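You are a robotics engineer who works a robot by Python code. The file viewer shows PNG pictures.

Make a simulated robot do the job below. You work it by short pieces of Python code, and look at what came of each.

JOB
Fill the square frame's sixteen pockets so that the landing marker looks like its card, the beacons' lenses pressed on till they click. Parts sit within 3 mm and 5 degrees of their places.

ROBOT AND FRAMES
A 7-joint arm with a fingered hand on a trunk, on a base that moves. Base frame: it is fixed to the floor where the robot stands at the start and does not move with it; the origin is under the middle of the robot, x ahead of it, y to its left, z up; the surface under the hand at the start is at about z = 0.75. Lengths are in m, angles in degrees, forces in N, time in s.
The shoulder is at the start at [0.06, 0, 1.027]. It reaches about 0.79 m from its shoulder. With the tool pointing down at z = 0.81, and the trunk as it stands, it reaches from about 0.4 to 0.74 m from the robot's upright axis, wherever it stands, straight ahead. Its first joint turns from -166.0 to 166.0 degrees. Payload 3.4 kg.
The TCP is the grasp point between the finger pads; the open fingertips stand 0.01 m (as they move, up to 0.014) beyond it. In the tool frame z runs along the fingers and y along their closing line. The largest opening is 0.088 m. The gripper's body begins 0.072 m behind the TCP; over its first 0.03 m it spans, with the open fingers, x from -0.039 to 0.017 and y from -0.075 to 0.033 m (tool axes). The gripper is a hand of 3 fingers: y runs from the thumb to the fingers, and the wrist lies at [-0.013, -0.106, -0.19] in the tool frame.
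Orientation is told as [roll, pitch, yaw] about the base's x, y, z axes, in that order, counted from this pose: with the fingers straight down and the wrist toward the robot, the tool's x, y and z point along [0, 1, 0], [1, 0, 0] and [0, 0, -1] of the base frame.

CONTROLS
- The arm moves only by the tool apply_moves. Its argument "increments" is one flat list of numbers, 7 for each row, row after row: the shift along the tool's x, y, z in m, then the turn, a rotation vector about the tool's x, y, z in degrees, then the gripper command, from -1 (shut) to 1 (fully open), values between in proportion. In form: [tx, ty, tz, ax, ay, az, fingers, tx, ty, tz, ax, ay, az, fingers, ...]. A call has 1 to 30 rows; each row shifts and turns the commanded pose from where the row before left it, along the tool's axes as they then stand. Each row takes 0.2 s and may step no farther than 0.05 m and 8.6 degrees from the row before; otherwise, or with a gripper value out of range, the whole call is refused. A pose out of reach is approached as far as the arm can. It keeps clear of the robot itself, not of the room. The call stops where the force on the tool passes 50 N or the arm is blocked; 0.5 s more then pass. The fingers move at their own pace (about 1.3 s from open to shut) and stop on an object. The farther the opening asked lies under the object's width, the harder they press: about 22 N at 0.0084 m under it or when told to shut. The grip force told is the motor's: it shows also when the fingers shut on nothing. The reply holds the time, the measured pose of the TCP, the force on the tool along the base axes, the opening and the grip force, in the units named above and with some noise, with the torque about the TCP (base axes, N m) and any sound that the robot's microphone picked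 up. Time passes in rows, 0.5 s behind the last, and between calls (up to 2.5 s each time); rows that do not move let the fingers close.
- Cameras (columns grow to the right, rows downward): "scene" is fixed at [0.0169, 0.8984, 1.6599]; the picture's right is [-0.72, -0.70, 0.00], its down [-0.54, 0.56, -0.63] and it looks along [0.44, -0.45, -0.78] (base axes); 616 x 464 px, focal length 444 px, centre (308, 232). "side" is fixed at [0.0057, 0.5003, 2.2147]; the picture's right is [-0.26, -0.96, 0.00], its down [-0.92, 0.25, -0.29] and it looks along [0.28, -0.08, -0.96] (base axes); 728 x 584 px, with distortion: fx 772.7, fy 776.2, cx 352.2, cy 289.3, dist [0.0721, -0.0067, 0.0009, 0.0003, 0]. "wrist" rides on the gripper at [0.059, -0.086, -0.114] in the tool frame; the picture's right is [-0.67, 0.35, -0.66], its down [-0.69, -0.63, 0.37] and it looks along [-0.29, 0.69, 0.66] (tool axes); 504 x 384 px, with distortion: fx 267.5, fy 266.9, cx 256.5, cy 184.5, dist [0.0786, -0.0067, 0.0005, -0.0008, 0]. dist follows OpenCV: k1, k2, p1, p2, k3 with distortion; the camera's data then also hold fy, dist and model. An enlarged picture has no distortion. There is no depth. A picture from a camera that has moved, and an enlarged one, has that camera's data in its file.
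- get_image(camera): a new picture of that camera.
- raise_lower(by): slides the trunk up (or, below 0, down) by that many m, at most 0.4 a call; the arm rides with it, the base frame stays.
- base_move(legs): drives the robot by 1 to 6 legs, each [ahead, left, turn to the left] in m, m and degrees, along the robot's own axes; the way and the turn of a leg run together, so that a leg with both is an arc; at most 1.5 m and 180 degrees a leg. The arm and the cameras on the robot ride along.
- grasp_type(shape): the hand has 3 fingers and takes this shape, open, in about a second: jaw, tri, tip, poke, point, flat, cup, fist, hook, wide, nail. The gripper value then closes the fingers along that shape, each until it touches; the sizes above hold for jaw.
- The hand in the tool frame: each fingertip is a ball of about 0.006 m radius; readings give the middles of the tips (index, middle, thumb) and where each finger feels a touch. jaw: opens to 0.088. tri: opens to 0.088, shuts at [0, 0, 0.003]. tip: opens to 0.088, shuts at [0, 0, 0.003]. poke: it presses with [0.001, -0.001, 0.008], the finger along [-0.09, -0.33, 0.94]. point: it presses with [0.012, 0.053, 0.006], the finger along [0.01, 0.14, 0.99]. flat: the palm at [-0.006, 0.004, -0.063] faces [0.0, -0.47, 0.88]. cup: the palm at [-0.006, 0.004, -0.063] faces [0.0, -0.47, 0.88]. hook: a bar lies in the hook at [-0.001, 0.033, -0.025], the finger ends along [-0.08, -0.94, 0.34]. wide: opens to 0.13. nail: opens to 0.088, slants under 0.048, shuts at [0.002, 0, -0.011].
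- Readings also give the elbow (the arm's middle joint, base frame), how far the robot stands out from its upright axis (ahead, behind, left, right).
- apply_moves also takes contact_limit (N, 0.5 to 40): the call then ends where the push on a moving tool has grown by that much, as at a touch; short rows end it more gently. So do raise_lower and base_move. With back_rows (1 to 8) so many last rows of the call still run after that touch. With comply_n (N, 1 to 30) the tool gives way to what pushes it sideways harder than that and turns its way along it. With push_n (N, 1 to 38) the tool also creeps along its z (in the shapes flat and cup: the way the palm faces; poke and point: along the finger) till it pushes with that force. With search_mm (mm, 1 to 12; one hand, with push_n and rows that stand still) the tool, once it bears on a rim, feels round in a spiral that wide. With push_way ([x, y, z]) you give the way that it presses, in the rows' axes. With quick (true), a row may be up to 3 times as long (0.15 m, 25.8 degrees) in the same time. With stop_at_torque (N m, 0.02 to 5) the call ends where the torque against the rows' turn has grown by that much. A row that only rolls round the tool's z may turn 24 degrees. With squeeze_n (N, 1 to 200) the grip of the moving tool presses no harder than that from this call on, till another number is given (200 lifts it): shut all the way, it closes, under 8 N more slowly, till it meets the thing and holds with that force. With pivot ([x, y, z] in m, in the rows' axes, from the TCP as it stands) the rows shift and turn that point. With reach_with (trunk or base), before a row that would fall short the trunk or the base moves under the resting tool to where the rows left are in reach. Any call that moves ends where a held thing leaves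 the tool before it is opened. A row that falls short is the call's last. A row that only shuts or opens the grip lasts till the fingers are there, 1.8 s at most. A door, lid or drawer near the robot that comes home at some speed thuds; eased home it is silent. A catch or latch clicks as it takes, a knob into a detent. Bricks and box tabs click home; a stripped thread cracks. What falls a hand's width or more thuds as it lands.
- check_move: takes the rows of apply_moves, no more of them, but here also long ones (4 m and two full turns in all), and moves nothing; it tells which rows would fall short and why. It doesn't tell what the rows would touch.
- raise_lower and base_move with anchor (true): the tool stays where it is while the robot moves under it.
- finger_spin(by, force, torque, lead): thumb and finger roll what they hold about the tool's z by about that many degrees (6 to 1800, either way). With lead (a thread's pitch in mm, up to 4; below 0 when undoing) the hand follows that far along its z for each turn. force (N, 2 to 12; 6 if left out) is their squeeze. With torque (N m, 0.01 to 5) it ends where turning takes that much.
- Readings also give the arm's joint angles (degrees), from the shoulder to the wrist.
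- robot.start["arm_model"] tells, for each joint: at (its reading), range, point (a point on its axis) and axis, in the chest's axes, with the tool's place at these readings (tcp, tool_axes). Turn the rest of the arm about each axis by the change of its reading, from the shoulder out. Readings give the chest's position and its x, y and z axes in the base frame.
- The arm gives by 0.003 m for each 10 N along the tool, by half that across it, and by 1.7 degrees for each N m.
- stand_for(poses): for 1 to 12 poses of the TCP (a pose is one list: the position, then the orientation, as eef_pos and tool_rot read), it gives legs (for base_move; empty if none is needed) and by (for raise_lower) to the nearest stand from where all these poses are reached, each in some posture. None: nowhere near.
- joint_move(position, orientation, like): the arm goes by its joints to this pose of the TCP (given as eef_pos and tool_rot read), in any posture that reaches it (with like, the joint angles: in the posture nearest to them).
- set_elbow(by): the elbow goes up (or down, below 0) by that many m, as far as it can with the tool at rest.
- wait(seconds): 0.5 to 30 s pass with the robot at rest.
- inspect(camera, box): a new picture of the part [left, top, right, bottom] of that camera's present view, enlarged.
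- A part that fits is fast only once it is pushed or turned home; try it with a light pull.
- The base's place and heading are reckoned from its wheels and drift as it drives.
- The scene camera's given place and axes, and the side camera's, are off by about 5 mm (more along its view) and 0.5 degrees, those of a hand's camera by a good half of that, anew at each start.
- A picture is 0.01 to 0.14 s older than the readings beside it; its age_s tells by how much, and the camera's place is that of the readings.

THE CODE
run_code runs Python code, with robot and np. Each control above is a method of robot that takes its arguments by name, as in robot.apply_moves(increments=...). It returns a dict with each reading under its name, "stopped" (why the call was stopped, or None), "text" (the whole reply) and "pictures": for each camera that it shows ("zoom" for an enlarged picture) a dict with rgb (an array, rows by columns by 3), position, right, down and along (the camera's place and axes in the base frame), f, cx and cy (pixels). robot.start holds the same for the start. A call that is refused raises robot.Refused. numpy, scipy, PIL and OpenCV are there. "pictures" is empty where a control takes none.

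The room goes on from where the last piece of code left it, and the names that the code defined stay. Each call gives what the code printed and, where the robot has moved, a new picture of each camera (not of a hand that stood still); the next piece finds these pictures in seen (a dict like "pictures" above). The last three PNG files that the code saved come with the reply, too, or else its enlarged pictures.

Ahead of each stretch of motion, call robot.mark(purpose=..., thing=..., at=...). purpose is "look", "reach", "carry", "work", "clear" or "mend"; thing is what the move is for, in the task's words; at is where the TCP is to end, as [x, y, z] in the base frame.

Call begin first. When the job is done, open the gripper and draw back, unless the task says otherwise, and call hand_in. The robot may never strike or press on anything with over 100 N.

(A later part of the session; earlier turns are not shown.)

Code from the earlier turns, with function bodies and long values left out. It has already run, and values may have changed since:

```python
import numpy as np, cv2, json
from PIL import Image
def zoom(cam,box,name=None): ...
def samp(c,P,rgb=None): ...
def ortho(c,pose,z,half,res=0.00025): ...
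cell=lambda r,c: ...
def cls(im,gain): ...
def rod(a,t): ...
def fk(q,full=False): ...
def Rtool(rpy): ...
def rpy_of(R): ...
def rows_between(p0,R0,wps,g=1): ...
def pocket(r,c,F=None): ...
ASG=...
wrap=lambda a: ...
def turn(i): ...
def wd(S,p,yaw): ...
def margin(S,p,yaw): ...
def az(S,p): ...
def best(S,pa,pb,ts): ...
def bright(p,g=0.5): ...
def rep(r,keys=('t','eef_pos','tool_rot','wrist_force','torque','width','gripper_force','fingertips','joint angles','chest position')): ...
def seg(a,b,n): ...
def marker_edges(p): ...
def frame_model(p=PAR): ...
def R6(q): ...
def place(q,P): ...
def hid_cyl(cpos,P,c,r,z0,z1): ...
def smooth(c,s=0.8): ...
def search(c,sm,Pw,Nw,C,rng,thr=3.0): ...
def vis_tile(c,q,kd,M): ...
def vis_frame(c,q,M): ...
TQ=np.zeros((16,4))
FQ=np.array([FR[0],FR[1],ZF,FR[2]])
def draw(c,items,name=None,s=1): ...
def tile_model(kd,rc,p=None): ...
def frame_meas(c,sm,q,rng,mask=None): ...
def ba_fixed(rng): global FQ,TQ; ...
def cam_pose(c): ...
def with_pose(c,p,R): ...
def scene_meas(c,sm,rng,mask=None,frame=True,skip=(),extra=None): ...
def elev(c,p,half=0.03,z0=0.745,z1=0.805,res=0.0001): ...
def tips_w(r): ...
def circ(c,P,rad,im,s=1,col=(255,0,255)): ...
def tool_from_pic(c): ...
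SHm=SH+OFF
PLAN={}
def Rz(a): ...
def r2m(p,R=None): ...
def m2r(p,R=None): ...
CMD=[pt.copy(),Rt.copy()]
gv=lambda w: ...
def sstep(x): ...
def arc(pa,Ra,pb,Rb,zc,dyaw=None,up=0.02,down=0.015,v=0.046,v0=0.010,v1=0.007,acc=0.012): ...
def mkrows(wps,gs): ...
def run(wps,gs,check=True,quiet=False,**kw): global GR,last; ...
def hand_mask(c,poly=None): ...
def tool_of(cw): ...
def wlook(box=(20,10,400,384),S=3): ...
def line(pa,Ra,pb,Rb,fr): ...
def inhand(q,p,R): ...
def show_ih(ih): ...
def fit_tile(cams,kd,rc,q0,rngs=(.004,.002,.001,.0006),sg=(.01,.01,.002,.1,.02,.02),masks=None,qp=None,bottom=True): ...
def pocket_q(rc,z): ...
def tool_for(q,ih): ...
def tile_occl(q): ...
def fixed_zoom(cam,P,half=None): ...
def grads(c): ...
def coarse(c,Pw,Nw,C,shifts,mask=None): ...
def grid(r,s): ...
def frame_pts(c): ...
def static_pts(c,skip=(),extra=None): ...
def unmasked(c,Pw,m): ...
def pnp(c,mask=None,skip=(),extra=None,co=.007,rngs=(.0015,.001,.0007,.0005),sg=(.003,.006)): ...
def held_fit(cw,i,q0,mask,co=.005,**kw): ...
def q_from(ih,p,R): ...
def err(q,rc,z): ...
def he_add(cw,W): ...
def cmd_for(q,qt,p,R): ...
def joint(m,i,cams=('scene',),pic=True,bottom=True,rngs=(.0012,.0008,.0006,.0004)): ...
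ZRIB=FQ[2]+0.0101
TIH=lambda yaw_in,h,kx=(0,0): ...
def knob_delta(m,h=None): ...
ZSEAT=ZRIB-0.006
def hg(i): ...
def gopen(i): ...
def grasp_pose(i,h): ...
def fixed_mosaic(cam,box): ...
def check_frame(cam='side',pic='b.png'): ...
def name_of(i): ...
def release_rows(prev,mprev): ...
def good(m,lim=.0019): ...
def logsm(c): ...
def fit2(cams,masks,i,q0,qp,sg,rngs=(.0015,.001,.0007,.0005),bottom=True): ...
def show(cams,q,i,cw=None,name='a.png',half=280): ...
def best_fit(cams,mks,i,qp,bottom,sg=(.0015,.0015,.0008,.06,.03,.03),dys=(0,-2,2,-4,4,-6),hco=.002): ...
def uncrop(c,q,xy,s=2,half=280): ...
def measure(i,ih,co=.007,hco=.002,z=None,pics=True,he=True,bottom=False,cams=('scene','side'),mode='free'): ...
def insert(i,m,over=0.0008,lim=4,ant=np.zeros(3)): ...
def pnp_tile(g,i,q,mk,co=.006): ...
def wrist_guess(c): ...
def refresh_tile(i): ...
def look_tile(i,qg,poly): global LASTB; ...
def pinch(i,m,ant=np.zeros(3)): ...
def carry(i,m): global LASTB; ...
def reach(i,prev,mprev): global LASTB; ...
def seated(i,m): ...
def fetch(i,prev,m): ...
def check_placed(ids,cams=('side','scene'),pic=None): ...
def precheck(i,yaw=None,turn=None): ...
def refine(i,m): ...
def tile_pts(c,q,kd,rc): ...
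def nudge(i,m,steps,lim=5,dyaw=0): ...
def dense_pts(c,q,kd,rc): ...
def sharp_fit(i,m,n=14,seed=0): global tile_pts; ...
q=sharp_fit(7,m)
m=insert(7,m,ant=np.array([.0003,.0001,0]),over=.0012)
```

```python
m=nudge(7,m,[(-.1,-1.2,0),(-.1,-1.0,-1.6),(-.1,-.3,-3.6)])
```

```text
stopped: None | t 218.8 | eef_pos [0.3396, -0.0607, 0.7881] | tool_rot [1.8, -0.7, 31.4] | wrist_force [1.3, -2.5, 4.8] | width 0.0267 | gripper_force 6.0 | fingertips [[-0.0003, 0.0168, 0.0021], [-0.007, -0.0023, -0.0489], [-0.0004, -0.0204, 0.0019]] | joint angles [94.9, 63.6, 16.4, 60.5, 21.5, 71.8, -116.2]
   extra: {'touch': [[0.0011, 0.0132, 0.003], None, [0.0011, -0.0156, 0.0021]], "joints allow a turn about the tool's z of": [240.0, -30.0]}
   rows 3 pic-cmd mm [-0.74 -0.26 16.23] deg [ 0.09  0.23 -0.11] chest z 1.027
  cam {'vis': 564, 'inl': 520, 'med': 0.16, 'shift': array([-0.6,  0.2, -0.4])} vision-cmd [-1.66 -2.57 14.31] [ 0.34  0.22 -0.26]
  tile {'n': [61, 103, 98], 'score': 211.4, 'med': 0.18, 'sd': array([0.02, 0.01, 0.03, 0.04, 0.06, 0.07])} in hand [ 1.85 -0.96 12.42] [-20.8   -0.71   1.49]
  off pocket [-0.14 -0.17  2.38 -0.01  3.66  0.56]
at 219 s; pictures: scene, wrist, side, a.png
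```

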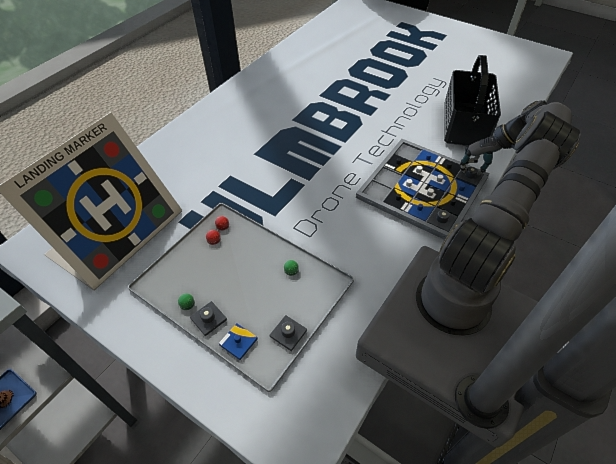

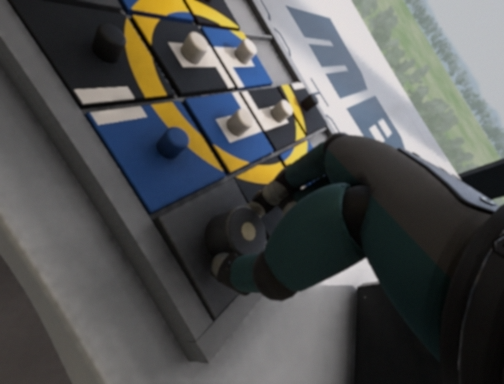

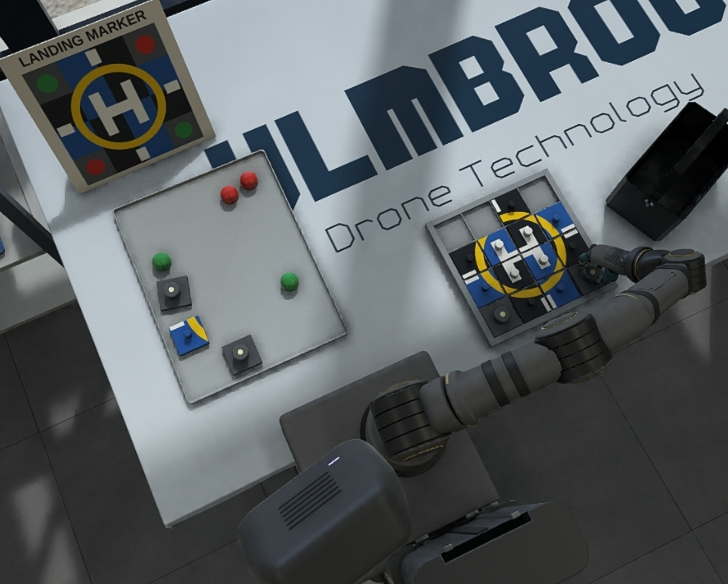

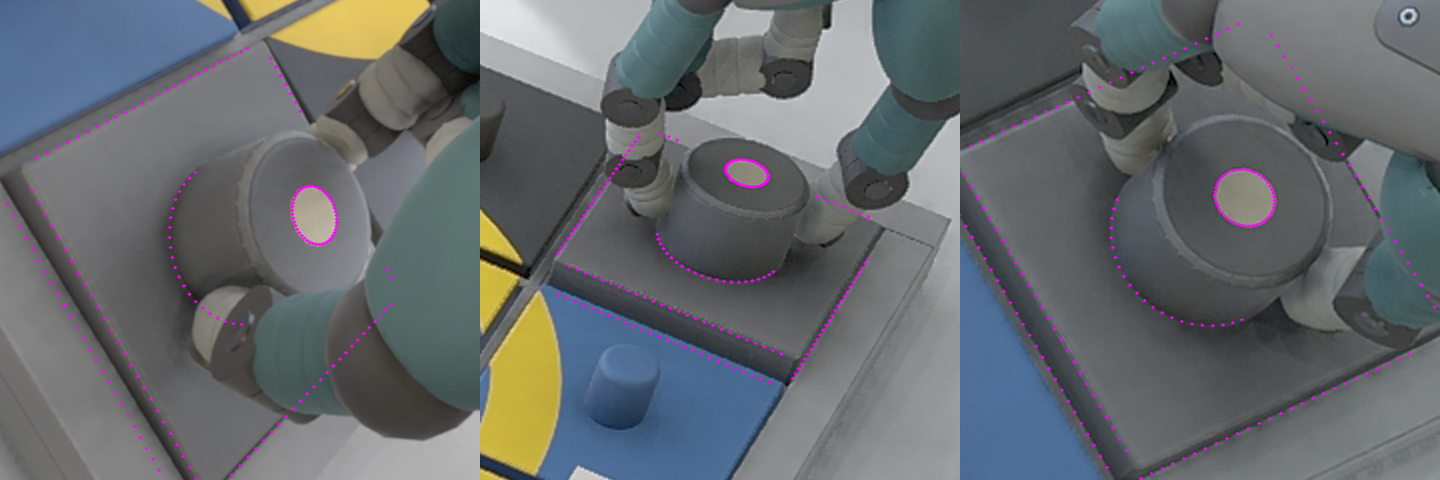

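```python
TQ[8,3]+=np.pi/2; TQ[14,3]+=np.pi/2; PLAN[14]=(94,np.degrees(FQ[3]-TQ[14,3])); print(PLAN[8],np.degrees(FQ[3]-TQ[8,3]),PLAN[14])
m['q']=pocket_q(ASG[7],ZSEAT+.0002)
m=fetch(12,7,m)
q=sharp_fit(12,m)
```

```text
(44, np.float64(-76.76470085279944)) -76.76470085279944 (94, np.float64(-88.9497986264178))
  next tile 12 moved [0.01 0.02] -0.01 [115, 112] 212
stopped: None | t 226.7 | eef_pos [0.4253, 0.7188, 0.7755] | tool_rot [0.2, 0.4, 50.1] | wrist_force [-0.6, 0.0, 0.2] | width 0.0331 | gripper_force 0.0 | fingertips [[0.0001, 0.0221, 0.0037], [-0.0065, -0.0031, -0.0389], [-0.0005, -0.0223, 0.0031]] | joint angles [-16.6, 35.2, 21.7, 119.5, 33.8, -11.4, -44.8]
   extra: {"joints allow a turn about the tool's z of": [340.0, -190.0]}
   rows 28 pic-cmd mm [ 0.51  1.26 11.69] deg [-0.03  0.34  0.03] chest z 1.0255
  cam {'n': 38, 'inl': 38, 'med': 0.18, 'shift': array([1.2, 2.2, 1.4])} vision-cmd [ 0.97 -1.11 11.61] [-0.53  0.48 -0.46]
  tile [38] 37 moved [-0.02  0.   -0.01] 0.05 in hand [ 0.08 -2.77 12.84] [50.04 -0.74 -0.04]
  placed 7 (3, 3) [-0.18 -0.26  0.08 -0.14 -0.73  0.29] [140, 117] 255
  frame moved mm/deg [-0.04 -0.  ] 0.0 437
stopped: None | t 229.9 | eef_pos [0.424, 0.7162, 0.7759] | tool_rot [0.2, 0.4, 50.1] | wrist_force [0.4, 0.0, 0.4] | width 0.0089 | gripper_force 5.9 | fingertips [[0.0, 0.0116, 0.0036], [-0.0072, -0.0032, -0.0476], [-0.0006, -0.0105, 0.0027]] | joint angles [-15.8, 35.1, 22.2, 120.0, 33.2, -11.6, -44.6]
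   extra: {'touch': [[-0.0003, 0.0081, 0.003], None, [0.0005, -0.0059, 0.0029]], "joints allow a turn about the tool's z of": [340.0, -190.0]}
   rows 3 pic-cmd mm [ 1.7   0.39 11.44] deg [-0.1   0.37 -0.06] chest z 1.0255
  pinched {'n': [74], 'score': 66.5, 'med': 0.06, 'sd': array([0.05, 0.02, 0.08, 0.06, 0.18, 0.19])} in hand [-0.01  1.28 12.2 ] [49.01 -0.23 -0.29]
stopped: None | t 235.8 | eef_pos [0.5002, 0.1038, 0.798] | tool_rot [0.2, 0.3, -35.5] | wrist_force [-0.4, 0.1, -0.8] | width 0.0093 | gripper_force 5.8 | fingertips [[0.0, 0.0116, 0.0036], [-0.0075, -0.0018, -0.0502], [-0.0006, -0.0105, 0.0027]] | joint angles [63.7, 31.8, 16.0, 117.3, 38.2, -5.9, -46.7]
   extra: {'touch': [[0.0004, 0.0076, 0.0034], None, [-0.0005, -0.0055, 0.0029]], "joints allow a turn about the tool's z of": [10.0, -190.0]}
   rows 22 pic-cmd mm [0.82 2.07 9.8 ] deg [-0.05  0.13  0.17] chest z 1.0271
  cam {'vis': 324, 'inl': 296, 'med': 0.21, 'shift': array([-0.7, -0.4,  0.7])} vision-cmd [-1.15 -1.23 10.27] [ 0.11 -0.27  0.01]
  tile {'n': [74, 107, 38], 'score': 171.4, 'med': 0.21, 'sd': array([0.02, 0.04, 0.06, 0.05, 0.11, 0.11])} in hand [ 0.11  1.14 11.75] [48.18  0.57 -1.53]
  off pocket [-0.11  0.89  6.72  2.18 -0.43  1.08]
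     other [-0.05  0.82  6.21  2.57  1.08  0.82] 167.6
     other [-0.06  0.84  6.51  2.35  0.2   1.07] 166.5
     other [-0.07  0.83  6.46  2.4   0.36  0.97] 166.1
   [0.02 0.83 6.47 2.52 0.51 0.62] [142, 179] 246.8
   [0.02 0.84 6.5  2.51 0.45 0.65] [141, 178] 246.2
   [0.01 0.85 6.59 2.43 0.17 0.73] [136, 182] 246.1
   [0.02 0.84 6.51 2.5  0.45 0.67] [144, 179] 245.9
   [0.02 0.84 6.51 2.52 0.47 0.7 ] [146, 181] 245.3
at 236 s; pictures: scene, wrist, side, b.png, a.png
```

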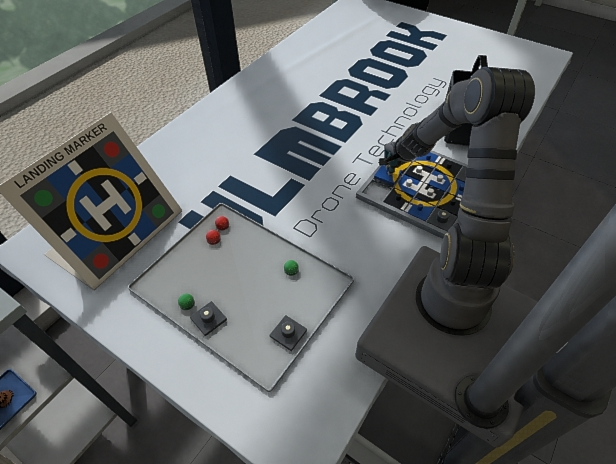

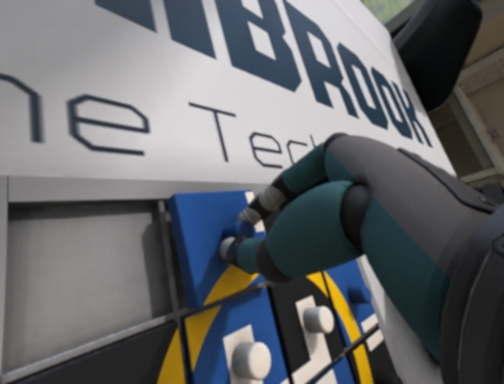

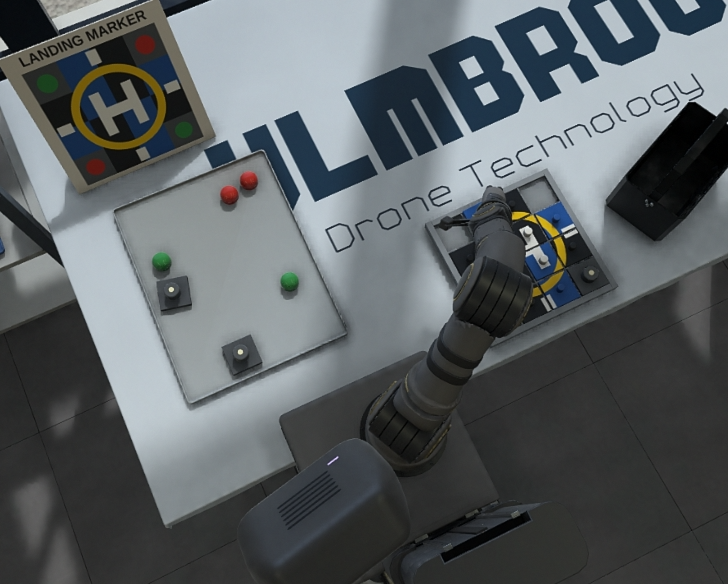

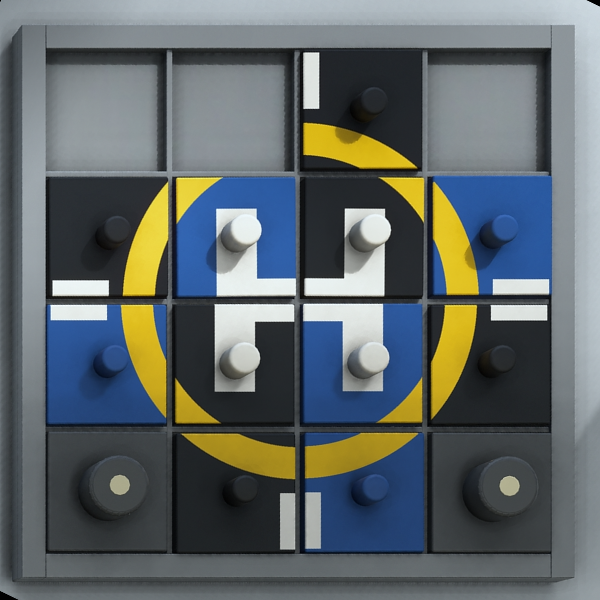

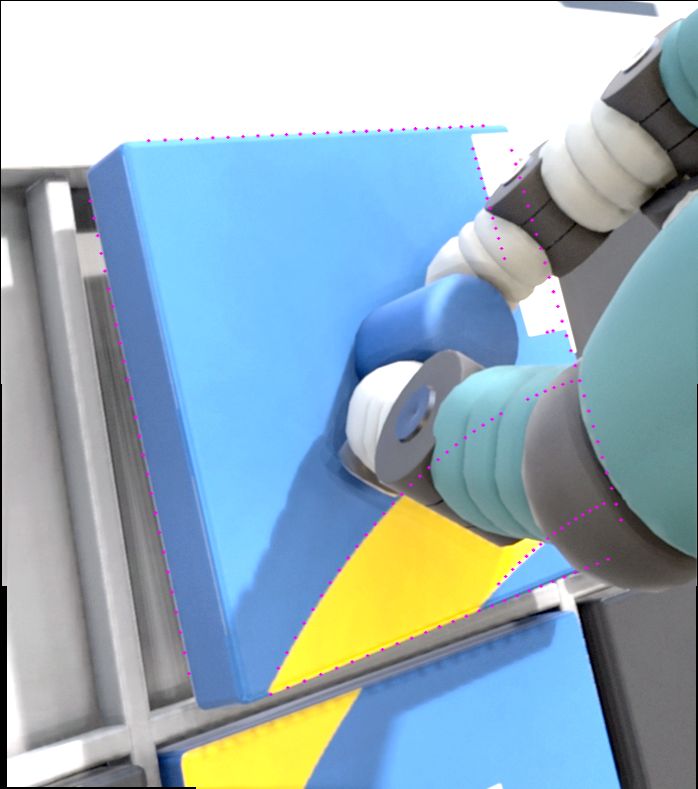

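```python
m['q']=(2*q+m['q'])/3; m['ih']=inhand(m['q'],m['p'],m['R'])
m=insert(12,m,ant=np.array([.0003,0,0]),over=.0012)
print(precheck(8))
```

```text
stopped: None | t 237.3 | eef_pos [0.5006, 0.1042, 0.7849] | tool_rot [0.8, -0.3, -37.9] | wrist_force [-1.2, -0.7, 1.2] | width 0.0094 | gripper_force 5.5 | fingertips [[0.0, 0.0116, 0.0036], [-0.0075, -0.0018, -0.0502], [-0.0006, -0.0105, 0.0027]] | joint angles [65.6, 34.4, 18.3, 117.4, 37.1, -9.9, -44.6]
   extra: {'touch': [[-0.0006, 0.0086, 0.0033], None, [-0.0006, -0.0062, 0.0028]], "joints allow a turn about the tool's z of": [340.0, -190.0]}
   rows 5 pic-cmd mm [ 1.08  1.01 11.99] deg [0.12 0.16 0.03] chest z 1.0271
  cam {'vis': 303, 'inl': 285, 'med': 0.23, 'shift': array([-1.1, -0.7,  0.6])} vision-cmd [-1.01 -1.34 11.5 ] [ 0.29 -0.16 -0.08]
  tile {'n': [51, 58, 30], 'score': 95.8, 'med': 0.27, 'sd': array([0.02, 0.04, 0.06, 0.05, 0.11, 0.16])} in hand [-0.12  1.38 10.93] [48.25 -1.11  0.06]
  off pocket [-0.23 -0.37  0.98 -0.24 -0.12 -1.9 ]
     other [-0.25  0.21  0.63  0.36  1.79 -1.7 ] 86.9
  settled by [ 0.15 -0.11  1.23] joints [ 1.9  2.6  2.3  0.1 -1.1 -4.   2.1]
every row is in reach
at 237 s; pictures: scene, wrist, side, a.png
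```

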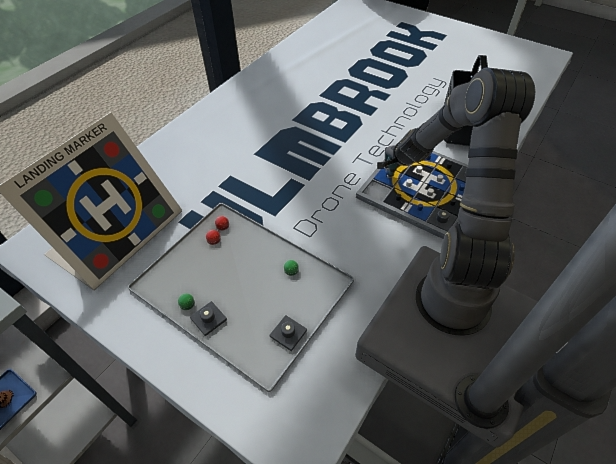

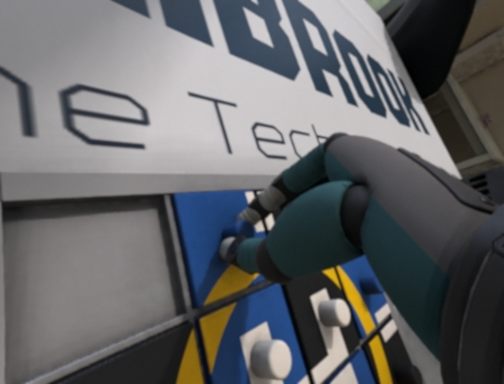

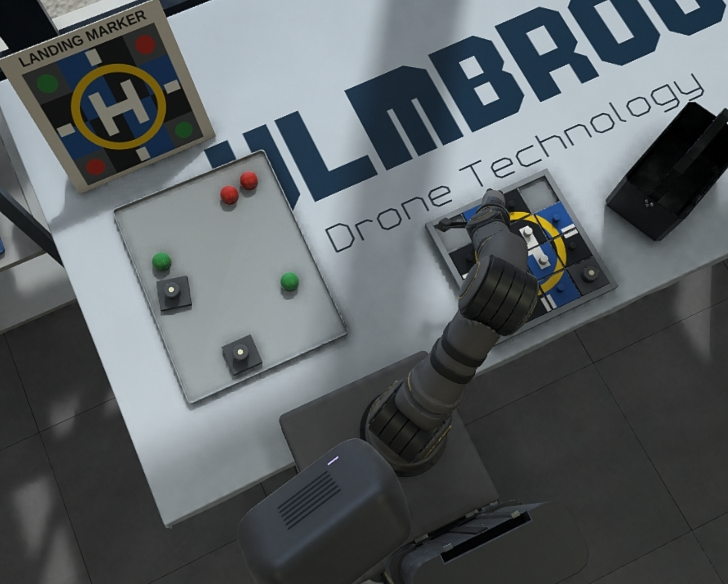

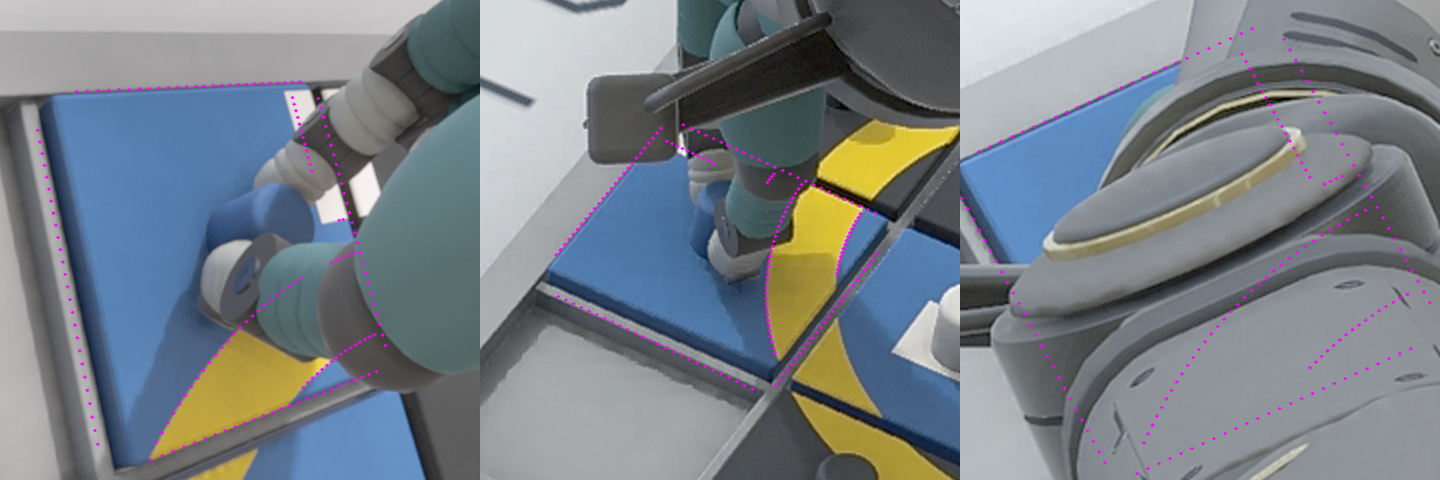

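```python
m['q']=pocket_q(ASG[12],ZSEAT+.0002)
m=fetch(8,12,m)
q=sharp_fit(8,m)
```

```text
next tile 8 moved [0.   0.03] -0.14 [104, 121] 207
stopped: None | t 243.8 | eef_pos [0.5161, 0.7276, 0.7789] | tool_rot [0.4, 0.2, 44.1] | wrist_force [0.2, -0.1, -1.3] | width 0.0444 | gripper_force 0.1 | fingertips [[0.0003, 0.028, 0.0029], [-0.007, -0.003, -0.0406], [-0.0002, -0.0303, 0.0032]] | joint angles [-25.2, 42.2, 5.7, 101.0, 34.5, 0.2, -40.5]
   extra: {"joints allow a turn about the tool's z of": [120.0, -100.0]}
   rows 22 pic-cmd mm [ 2.72  0.03 11.89] deg [0.05 0.23 0.06] chest z 1.0273
  cam {'n': 72, 'inl': 62, 'med': 0.21, 'shift': array([0.7, 0.1, 0.3])} vision-cmd [ 2.1  -2.84 10.05] [ 0.05  0.26 -0.03]
  tile [65] 54 moved [ 0.   -0.01  0.01] 0.07 in hand [ 2.33 -1.14 16.55] [43.21 -0.16 -0.23]
  placed 12 (0, 1) [ 0.11 -0.47  0.29  0.32  2.1  -1.64] [116, 4] 115
  frame moved mm/deg [-0.04 -0.  ] 0.0 402
stopped: None | t 245.9 | eef_pos [0.5144, 0.7303, 0.7766] | tool_rot [0.4, 0.2, 44.1] | wrist_force [-1.1, 0.8, 0.4] | width 0.026 | gripper_force 6.2 | fingertips [[-0.0005, 0.0176, 0.003], [-0.0066, -0.0029, -0.0423], [0.0002, -0.0203, 0.003]] | joint angles [-25.9, 42.6, 5.3, 100.7, 34.7, 0.1, -40.2]
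   extra: {'touch': [[-0.0006, 0.015, 0.0027], None, [0.0006, -0.0152, 0.0033]], "joints allow a turn about the tool's z of": [120.0, -100.0]}
   rows 3 pic-cmd mm [3.16 0.55 9.5 ] deg [0.01 0.24 0.1 ] chest z 1.0273
  pinched {'n': [75], 'score': 61.7, 'med': 0.19, 'sd': array([0.06, 0.02, 0.12, 0.09, 0.17, 0.17])} in hand [ 0.04 -0.01 14.88] [42.19  0.59  0.07]
stopped: None | t 250.9 | eef_pos [0.4903, 0.1672, 0.803] | tool_rot [-0.2, -0.4, -30.5] | wrist_force [-0.7, -0.1, -0.1] | width 0.0255 | gripper_force 5.8 | fingertips [[-0.0005, 0.0176, 0.003], [-0.0065, -0.0014, -0.0492], [0.0, -0.0196, 0.0017]] | joint angles [67.4, 26.0, 25.7, 128.9, 33.2, -12.2, -42.3]
   extra: {'touch': [[0.0, 0.0145, 0.003], None, [0.001, -0.0145, 0.0014]], "joints allow a turn about the tool's z of": [340.0, -210.0]}
   rows 20 pic-cmd mm [ 1.21 -0.33 12.12] deg [-0.02  0.23  0.24] chest z 1.027
  cam {'vis': 222, 'inl': 203, 'med': 0.16, 'shift': array([-1.2,  0.1,  0.4])} vision-cmd [-0.3  -2.25 11.61] [ 0.11 -0.18  0.12]
  tile {'n': [88, 168, 43], 'score': 232.8, 'med': 0.19, 'sd': array([0.02, 0.03, 0.05, 0.05, 0.07, 0.07])} in hand [-0.43  0.45 15.15] [40.9   1.45 -0.9 ]
  off pocket [-0.18  0.77  8.9  -0.18 -0.3   1.06]
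   [-0.31  1.08  9.35 -0.45 -0.44  0.33] [142, 221] 282.2
   [-0.3   1.07  9.34 -0.43 -0.41  0.35] [148, 221] 280.9
   [-0.3   1.07  9.35 -0.43 -0.42  0.34] [146, 217] 280.2
   [-0.3   1.07  9.33 -0.41 -0.34  0.34] [147, 214] 273.5
   [-0.29  1.06  9.28 -0.4  -0.3   0.29] [145, 212] 271.9
at 251 s; pictures: scene, wrist, side, b.png, a.png
```

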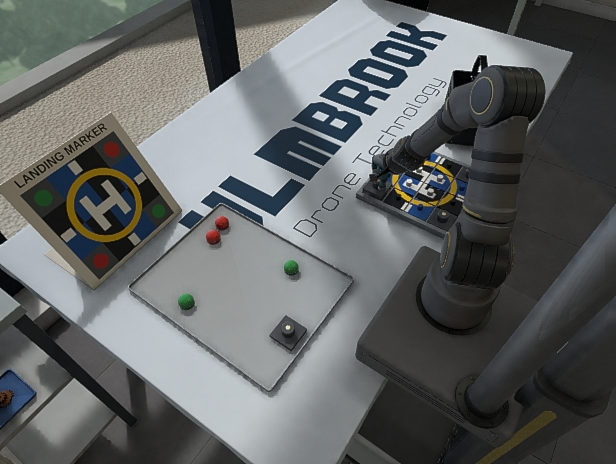

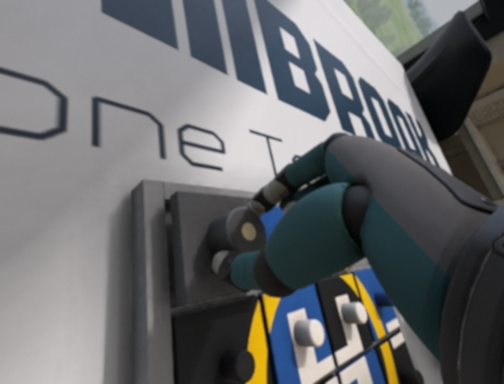

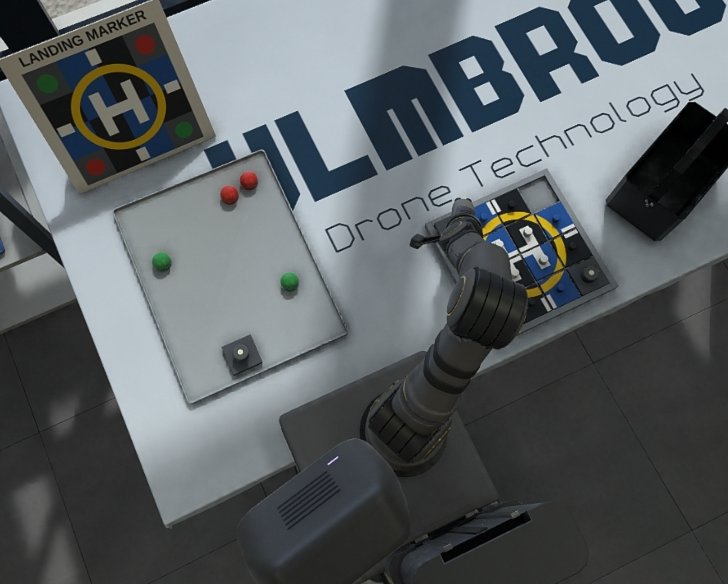

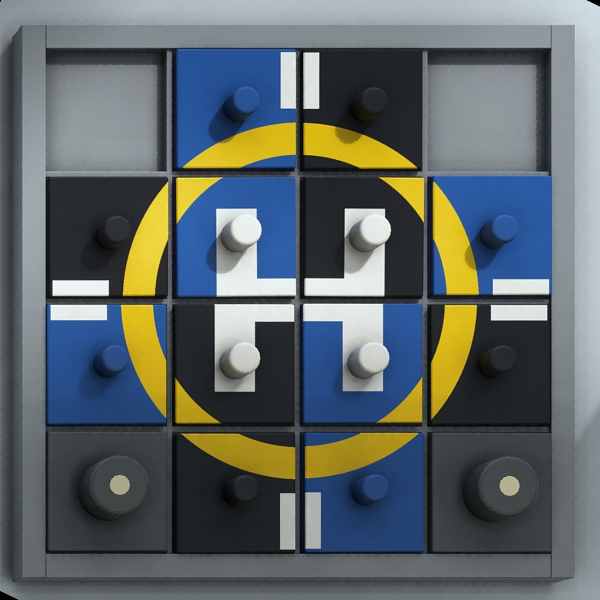

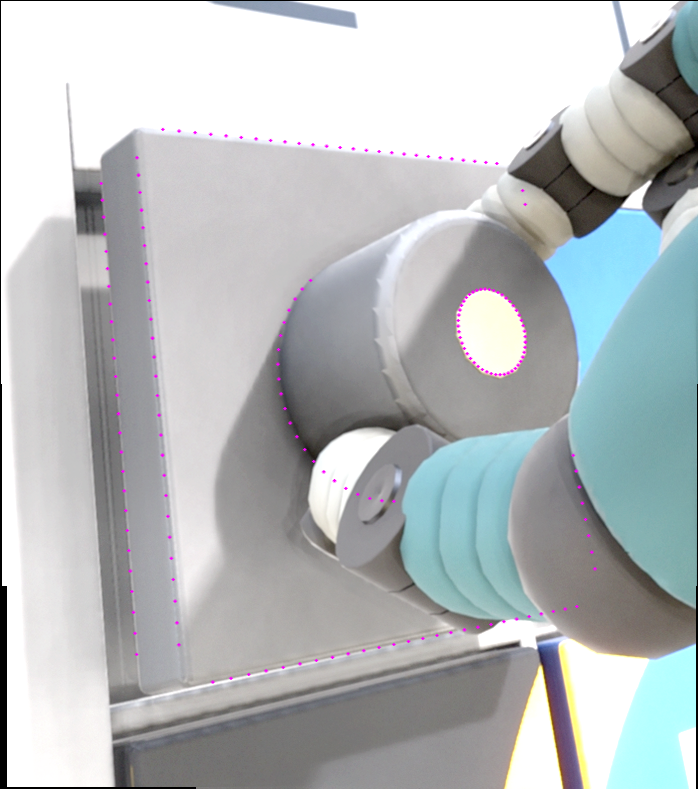

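```python
m['q']=(q+m['q'])/2; m['ih']=inhand(m['q'],m['p'],m['R'])
m=insert(8,m,ant=np.array([.0002,.0001,0]),over=.0012)
print(precheck(14))
```

```text
stopped: None | t 252.4 | eef_pos [0.4903, 0.1657, 0.7872] | tool_rot [0.3, -0.9, -30.4] | wrist_force [-1.5, -0.3, 2.3] | width 0.0255 | gripper_force 6.8 | fingertips [[-0.0005, 0.0176, 0.003], [-0.0065, -0.0014, -0.0492], [0.0, -0.0196, 0.0017]] | joint angles [70.6, 30.4, 28.5, 128.6, 28.7, -16.0, -40.4]
   extra: {'touch': [[-0.0002, 0.0154, 0.003], None, [0.0005, -0.0151, 0.0024]], "joints allow a turn about the tool's z of": [340.0, -210.0]}
   rows 5 pic-cmd mm [ 1.96  0.39 12.11] deg [-0.36  0.16 -0.02] chest z 1.0271
  cam {'vis': 214, 'inl': 198, 'med': 0.17, 'shift': array([-0.8,  0.3,  0.6])} vision-cmd [ 0.52 -1.95 12.08] [-0.26 -0.22 -0.13]
  tile {'n': [65, 101, 35], 'score': 150.0, 'med': 0.22, 'sd': array([0.04, 0.03, 0.07, 0.06, 0.08, 0.07])} in hand [-0.55 -0.04 14.12] [41.38  1.41 -1.08]
  off pocket [ 0.18  0.11  0.06  0.35 -0.48  0.38]
  settled by [0.82 0.3  0.47] joints [ 3.2  4.4  2.8 -0.3 -4.5 -3.8  1.9]
every row is in reach
at 252 s; pictures: scene, wrist, side, a.png
```

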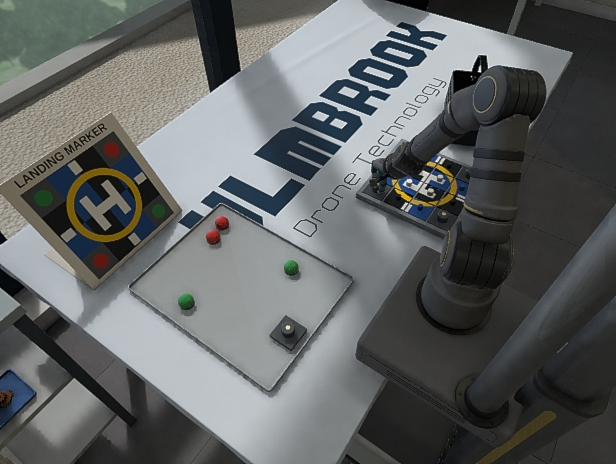

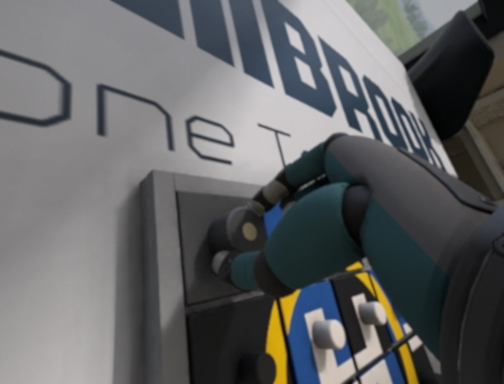

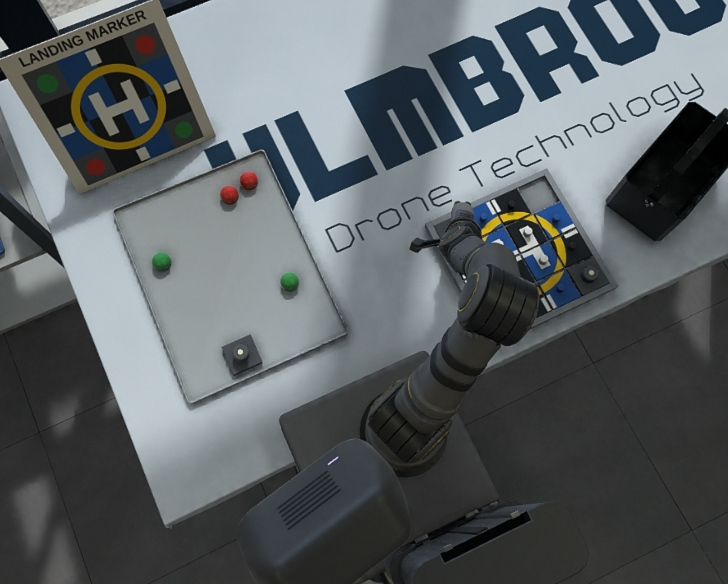

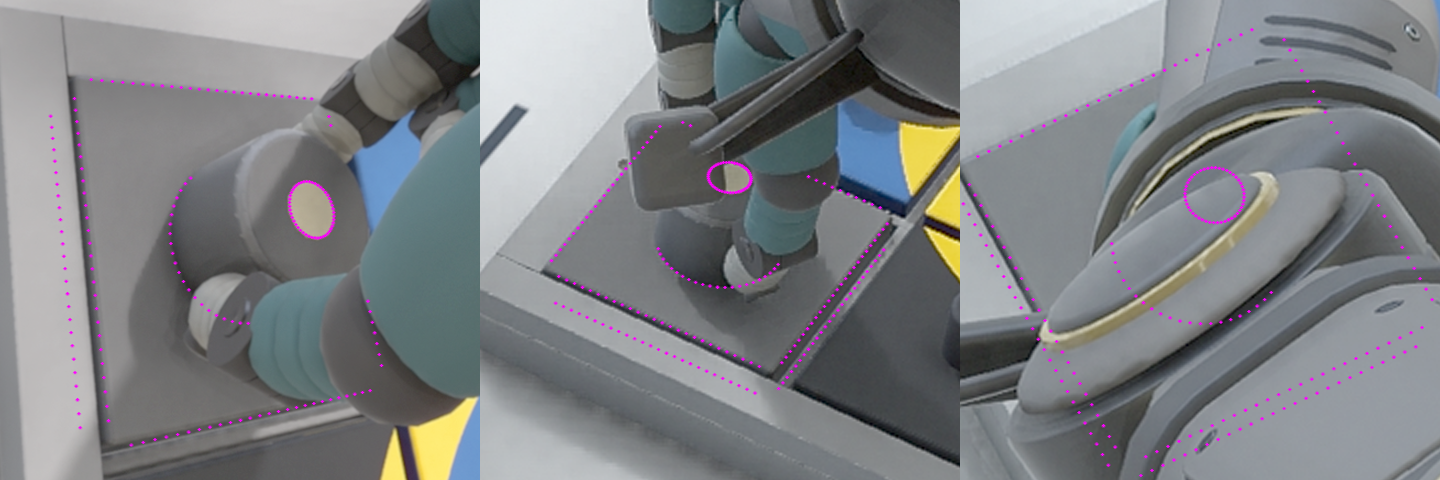

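```python
a=zoom('scene',[425,45,528,155]); b=zoom('side',[590,90,728,250])
Image.fromarray(np.hstack([np.pad(bright(a,.5),((0,b['rgb'].shape[0]-a['rgb'].shape[0]),(0,0),(0,0))),bright(b,.5)])).save('a.png'); print(a['rgb'].shape,b['rgb'].shape)
```

```text
(464, 616, 3) (581, 728, 3)
at 252 s; pictures: a.png
```

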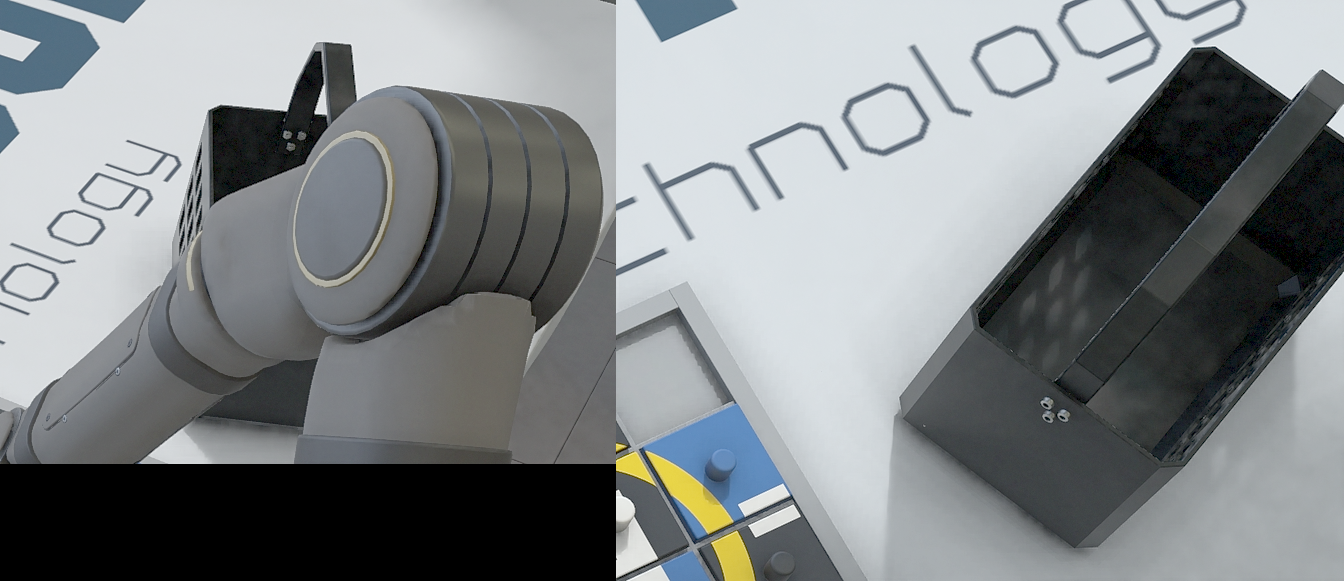

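```python
m=fetch(14,8,m)
q=sharp_fit(14,m)
```

```text
next tile 14 moved [-0.01  0.04] 0.05 [92, 150] 224
stopped: None | t 258.5 | eef_pos [0.3585, 0.6299, 0.78] | tool_rot [0.1, 0.1, 93.7] | wrist_force [0.4, 0.2, -0.1] | width 0.0448 | gripper_force 0.1 | fingertips [[-0.0004, 0.0291, 0.005], [-0.0074, -0.0026, -0.0395], [-0.0017, -0.0287, 0.0031]] | joint angles [35.7, 44.4, 57.4, 133.5, -4.9, 7.7, -70.1]
   extra: {"joints allow a turn about the tool's z of": [360.0, -180.0]}
   rows 23 pic-cmd mm [ 1.38  2.28 12.26] deg [-0.05  0.02 -0.24] chest z 1.0269
  cam {'n': 80, 'inl': 78, 'med': 0.16, 'shift': array([0.5, 0.9, 2.3])} vision-cmd [ 0.83 -0.8  12.33] [-0.46  0.24 -0.72]
  tile [52] 50 moved [ 0.01  0.04 -0.03] -0.07 in hand [-1.36 -2.26 18.29] [ 6.14 -0.44 -0.3 ]
  placed 8 (0, 0) [ 0.52  0.2   0.11  0.09 -0.59 -0.4 ] [114, 121] 226
  frame moved mm/deg [-0.04 -0.01] 0.0 343
stopped: None | t 260.9 | eef_pos [0.3606, 0.629, 0.7757] | tool_rot [0.1, 0.1, 93.6] | wrist_force [0.9, -0.9, -0.8] | width 0.0268 | gripper_force 6.0 | fingertips [[0.001, 0.0183, 0.0036], [-0.0071, -0.0038, -0.044], [0.0003, -0.0202, 0.0014]] | joint angles [35.0, 45.3, 56.3, 133.0, -5.4, 7.2, -70.4]
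   extra: {'touch': [[0.0009, 0.0133, 0.0028], None, [0.0004, -0.0164, 0.002]], "joints allow a turn about the tool's z of": [360.0, -180.0]}
   rows 3 pic-cmd mm [ 1.46  1.9  11.3 ] deg [-0.07 -0.08 -0.33] chest z 1.0268
  pinched {'n': [81], 'score': 65.0, 'med': 0.06, 'sd': array([0.03, 0.05, 0.11, 0.07, 0.12, 0.15])} in hand [ 1.38 -0.55 12.63] [ 8.21 -0.67  0.61]
stopped: None | t 266.2 | eef_pos [0.526, -0.0253, 0.7972] | tool_rot [-0.6, 1.2, 3.4] | wrist_force [1.3, -0.2, -0.4] | width 0.0217 | gripper_force 5.8 | fingertips [[0.0006, 0.0185, 0.004], [-0.0069, -0.0031, -0.049], [0.0004, -0.0197, 0.0034]] | joint angles [84.9, 62.8, 34.5, 67.4, 2.9, 37.6, -67.9]
   extra: {'touch': [[0.0, 0.0136, 0.0048], None, [0.0001, -0.0154, 0.0025]], "joints allow a turn about the tool's z of": [140.0, -30.0]}
   rows 24 pic-cmd mm [-0.83 -0.03  9.27] deg [-0.09  0.42  0.13] chest z 1.0262
  cam {'vis': 210, 'inl': 210, 'med': 0.15, 'shift': array([-0.9, -0.4,  1. ])} vision-cmd [-2.01 -2.74 10.3 ] [ 0.14  0.11 -0.02]
  tile {'n': [117, 159, 119], 'score': 295.0, 'med': 0.23, 'sd': array([0.02, 0.02, 0.05, 0.04, 0.07, 0.05])} in hand [ 0.69 -0.07 12.78] [ 6.42  1.1  -1.01]
  off pocket [-0.35 -1.77  5.42 -0.81 -1.57  1.8 ]
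   [-0.46 -1.78  5.52 -1.13 -1.63  1.85] [181, 211] 285.5
   [-0.46 -1.79  5.51 -1.12 -1.6   1.84] [182, 211] 284.1
   [-0.46 -1.79  5.52 -1.11 -1.57  1.88] [179, 209] 283.8
   [-0.45 -1.8   5.51 -1.09 -1.54  1.89] [180, 209] 282.1
   [-0.44 -1.79  5.5  -1.1  -1.59  1.85] [179, 212] 281.6
at 266 s; pictures: scene, wrist, side, b.png, a.png
```

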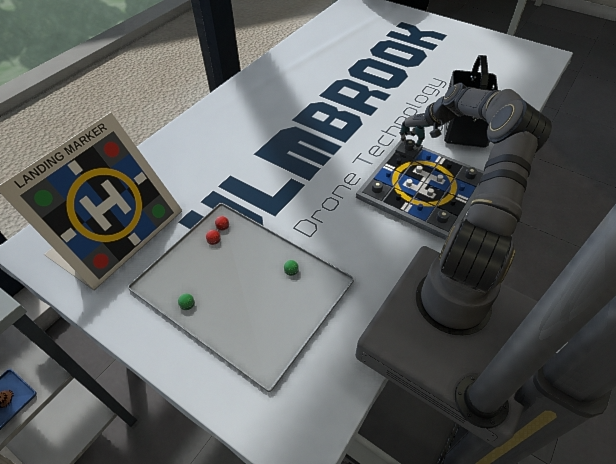

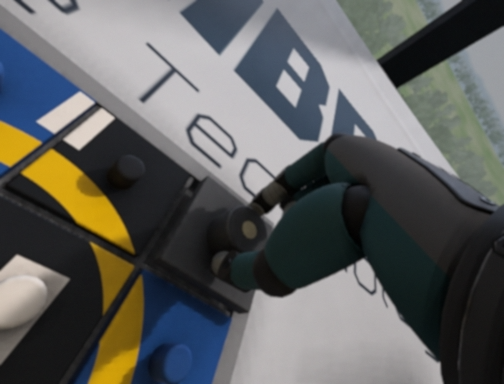

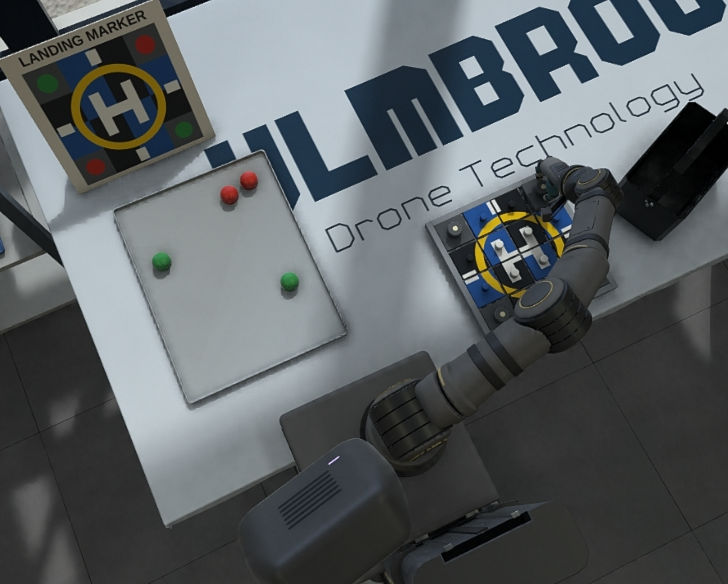

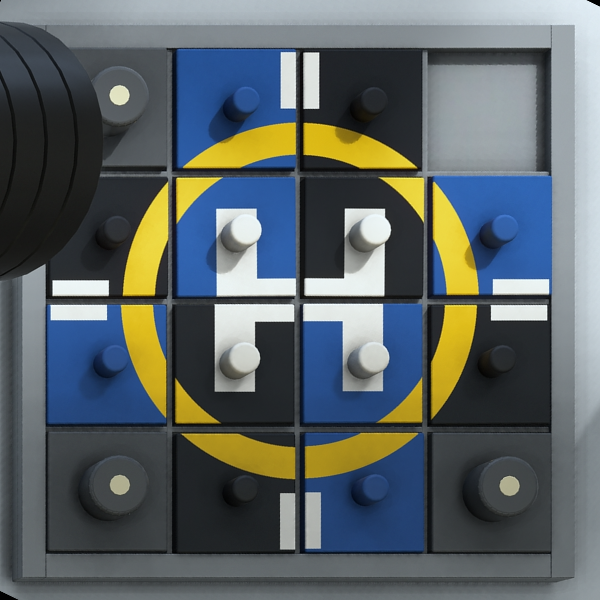

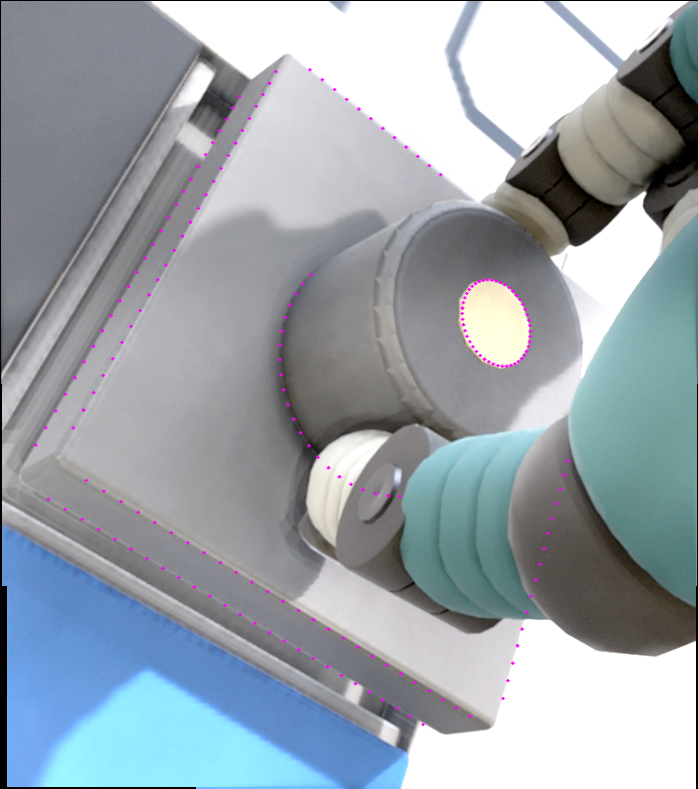

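```python
def insert(i,m,over=0.0012,lim=4,ant=np.zeros(3)):
    z0=m['q'][2]; zs_=[min(z0-.0005,ZRIB+.0055),ZRIB+.003,ZRIB+.0005,ZRIB-.003,ZSEAT-over]
    pb,Rb=cmd_for(m['q'],pocket_q(ASG[i],ZSEAT-over),m['p'],m['R']); pb=pb-ant; b0=m2r(m['p'])-CMD[0]
    w=[(pb+[0,0,z-(ZSEAT-over)],Rb) for z in zs_]
    r=run(w,-1,contact_limit=lim)
    if r['stopped']: CMD[:]=[pb.copy(),Rb]
    m2=measure(i,m['ih'],z=ZSEAT,hco=.001,mode='seat')
    if r['stopped']: CMD[0][2]=max(pb[2],m2r(m2['p'])[2]-b0[2]-.0007)
    print('  settled by',np.round((m2r(m2['p'])-CMD[0]-b0)*1000,2)); return m2
m['q']=(q+m['q'])/2; m['ih']=inhand(m['q'],m['p'],m['R'])
m=insert(14,m,ant=np.array([.0005,.0003,0]))
```

```text
stopped: None | t 267.6 | eef_pos [0.5254, -0.0253, 0.7858] | tool_rot [0.6, -1.2, 3.9] | wrist_force [-0.1, 0.4, 1.6] | width 0.0221 | gripper_force 5.9 | fingertips [[0.0006, 0.0185, 0.004], [-0.0069, -0.0031, -0.049], [0.0, -0.0187, 0.0034]] | joint angles [86.7, 65.7, 36.5, 66.7, 4.0, 37.4, -71.1]
   extra: {'touch': [[-0.0006, 0.0147, 0.0038], None, [0.0002, -0.0156, 0.0026]], "joints allow a turn about the tool's z of": [140.0, -30.0]}
   rows 5 pic-cmd mm [ 0.55 -0.07 12.36] deg [-0.29  0.11 -0.34] chest z 1.0262
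  cam {'vis': 211, 'inl': 207, 'med': 0.16, 'shift': array([-1. ,  0. , -0.3])} vision-cmd [-1.45 -2.93 11.22] [-0.09 -0.17 -0.43]
  tile {'n': [66, 120, 118], 'score': 252.4, 'med': 0.16, 'sd': array([0.03, 0.02, 0.05, 0.04, 0.07, 0.07])} in hand [ 0.75  0.17 12.64] [ 7.06  0.61 -0.83]
  off pocket [ 0.42 -0.45 -0.18  0.38  0.   -0.78]
  settled by [ 0.56 -0.18  0.92]
at 268 s; pictures: scene, wrist, side, a.png
```

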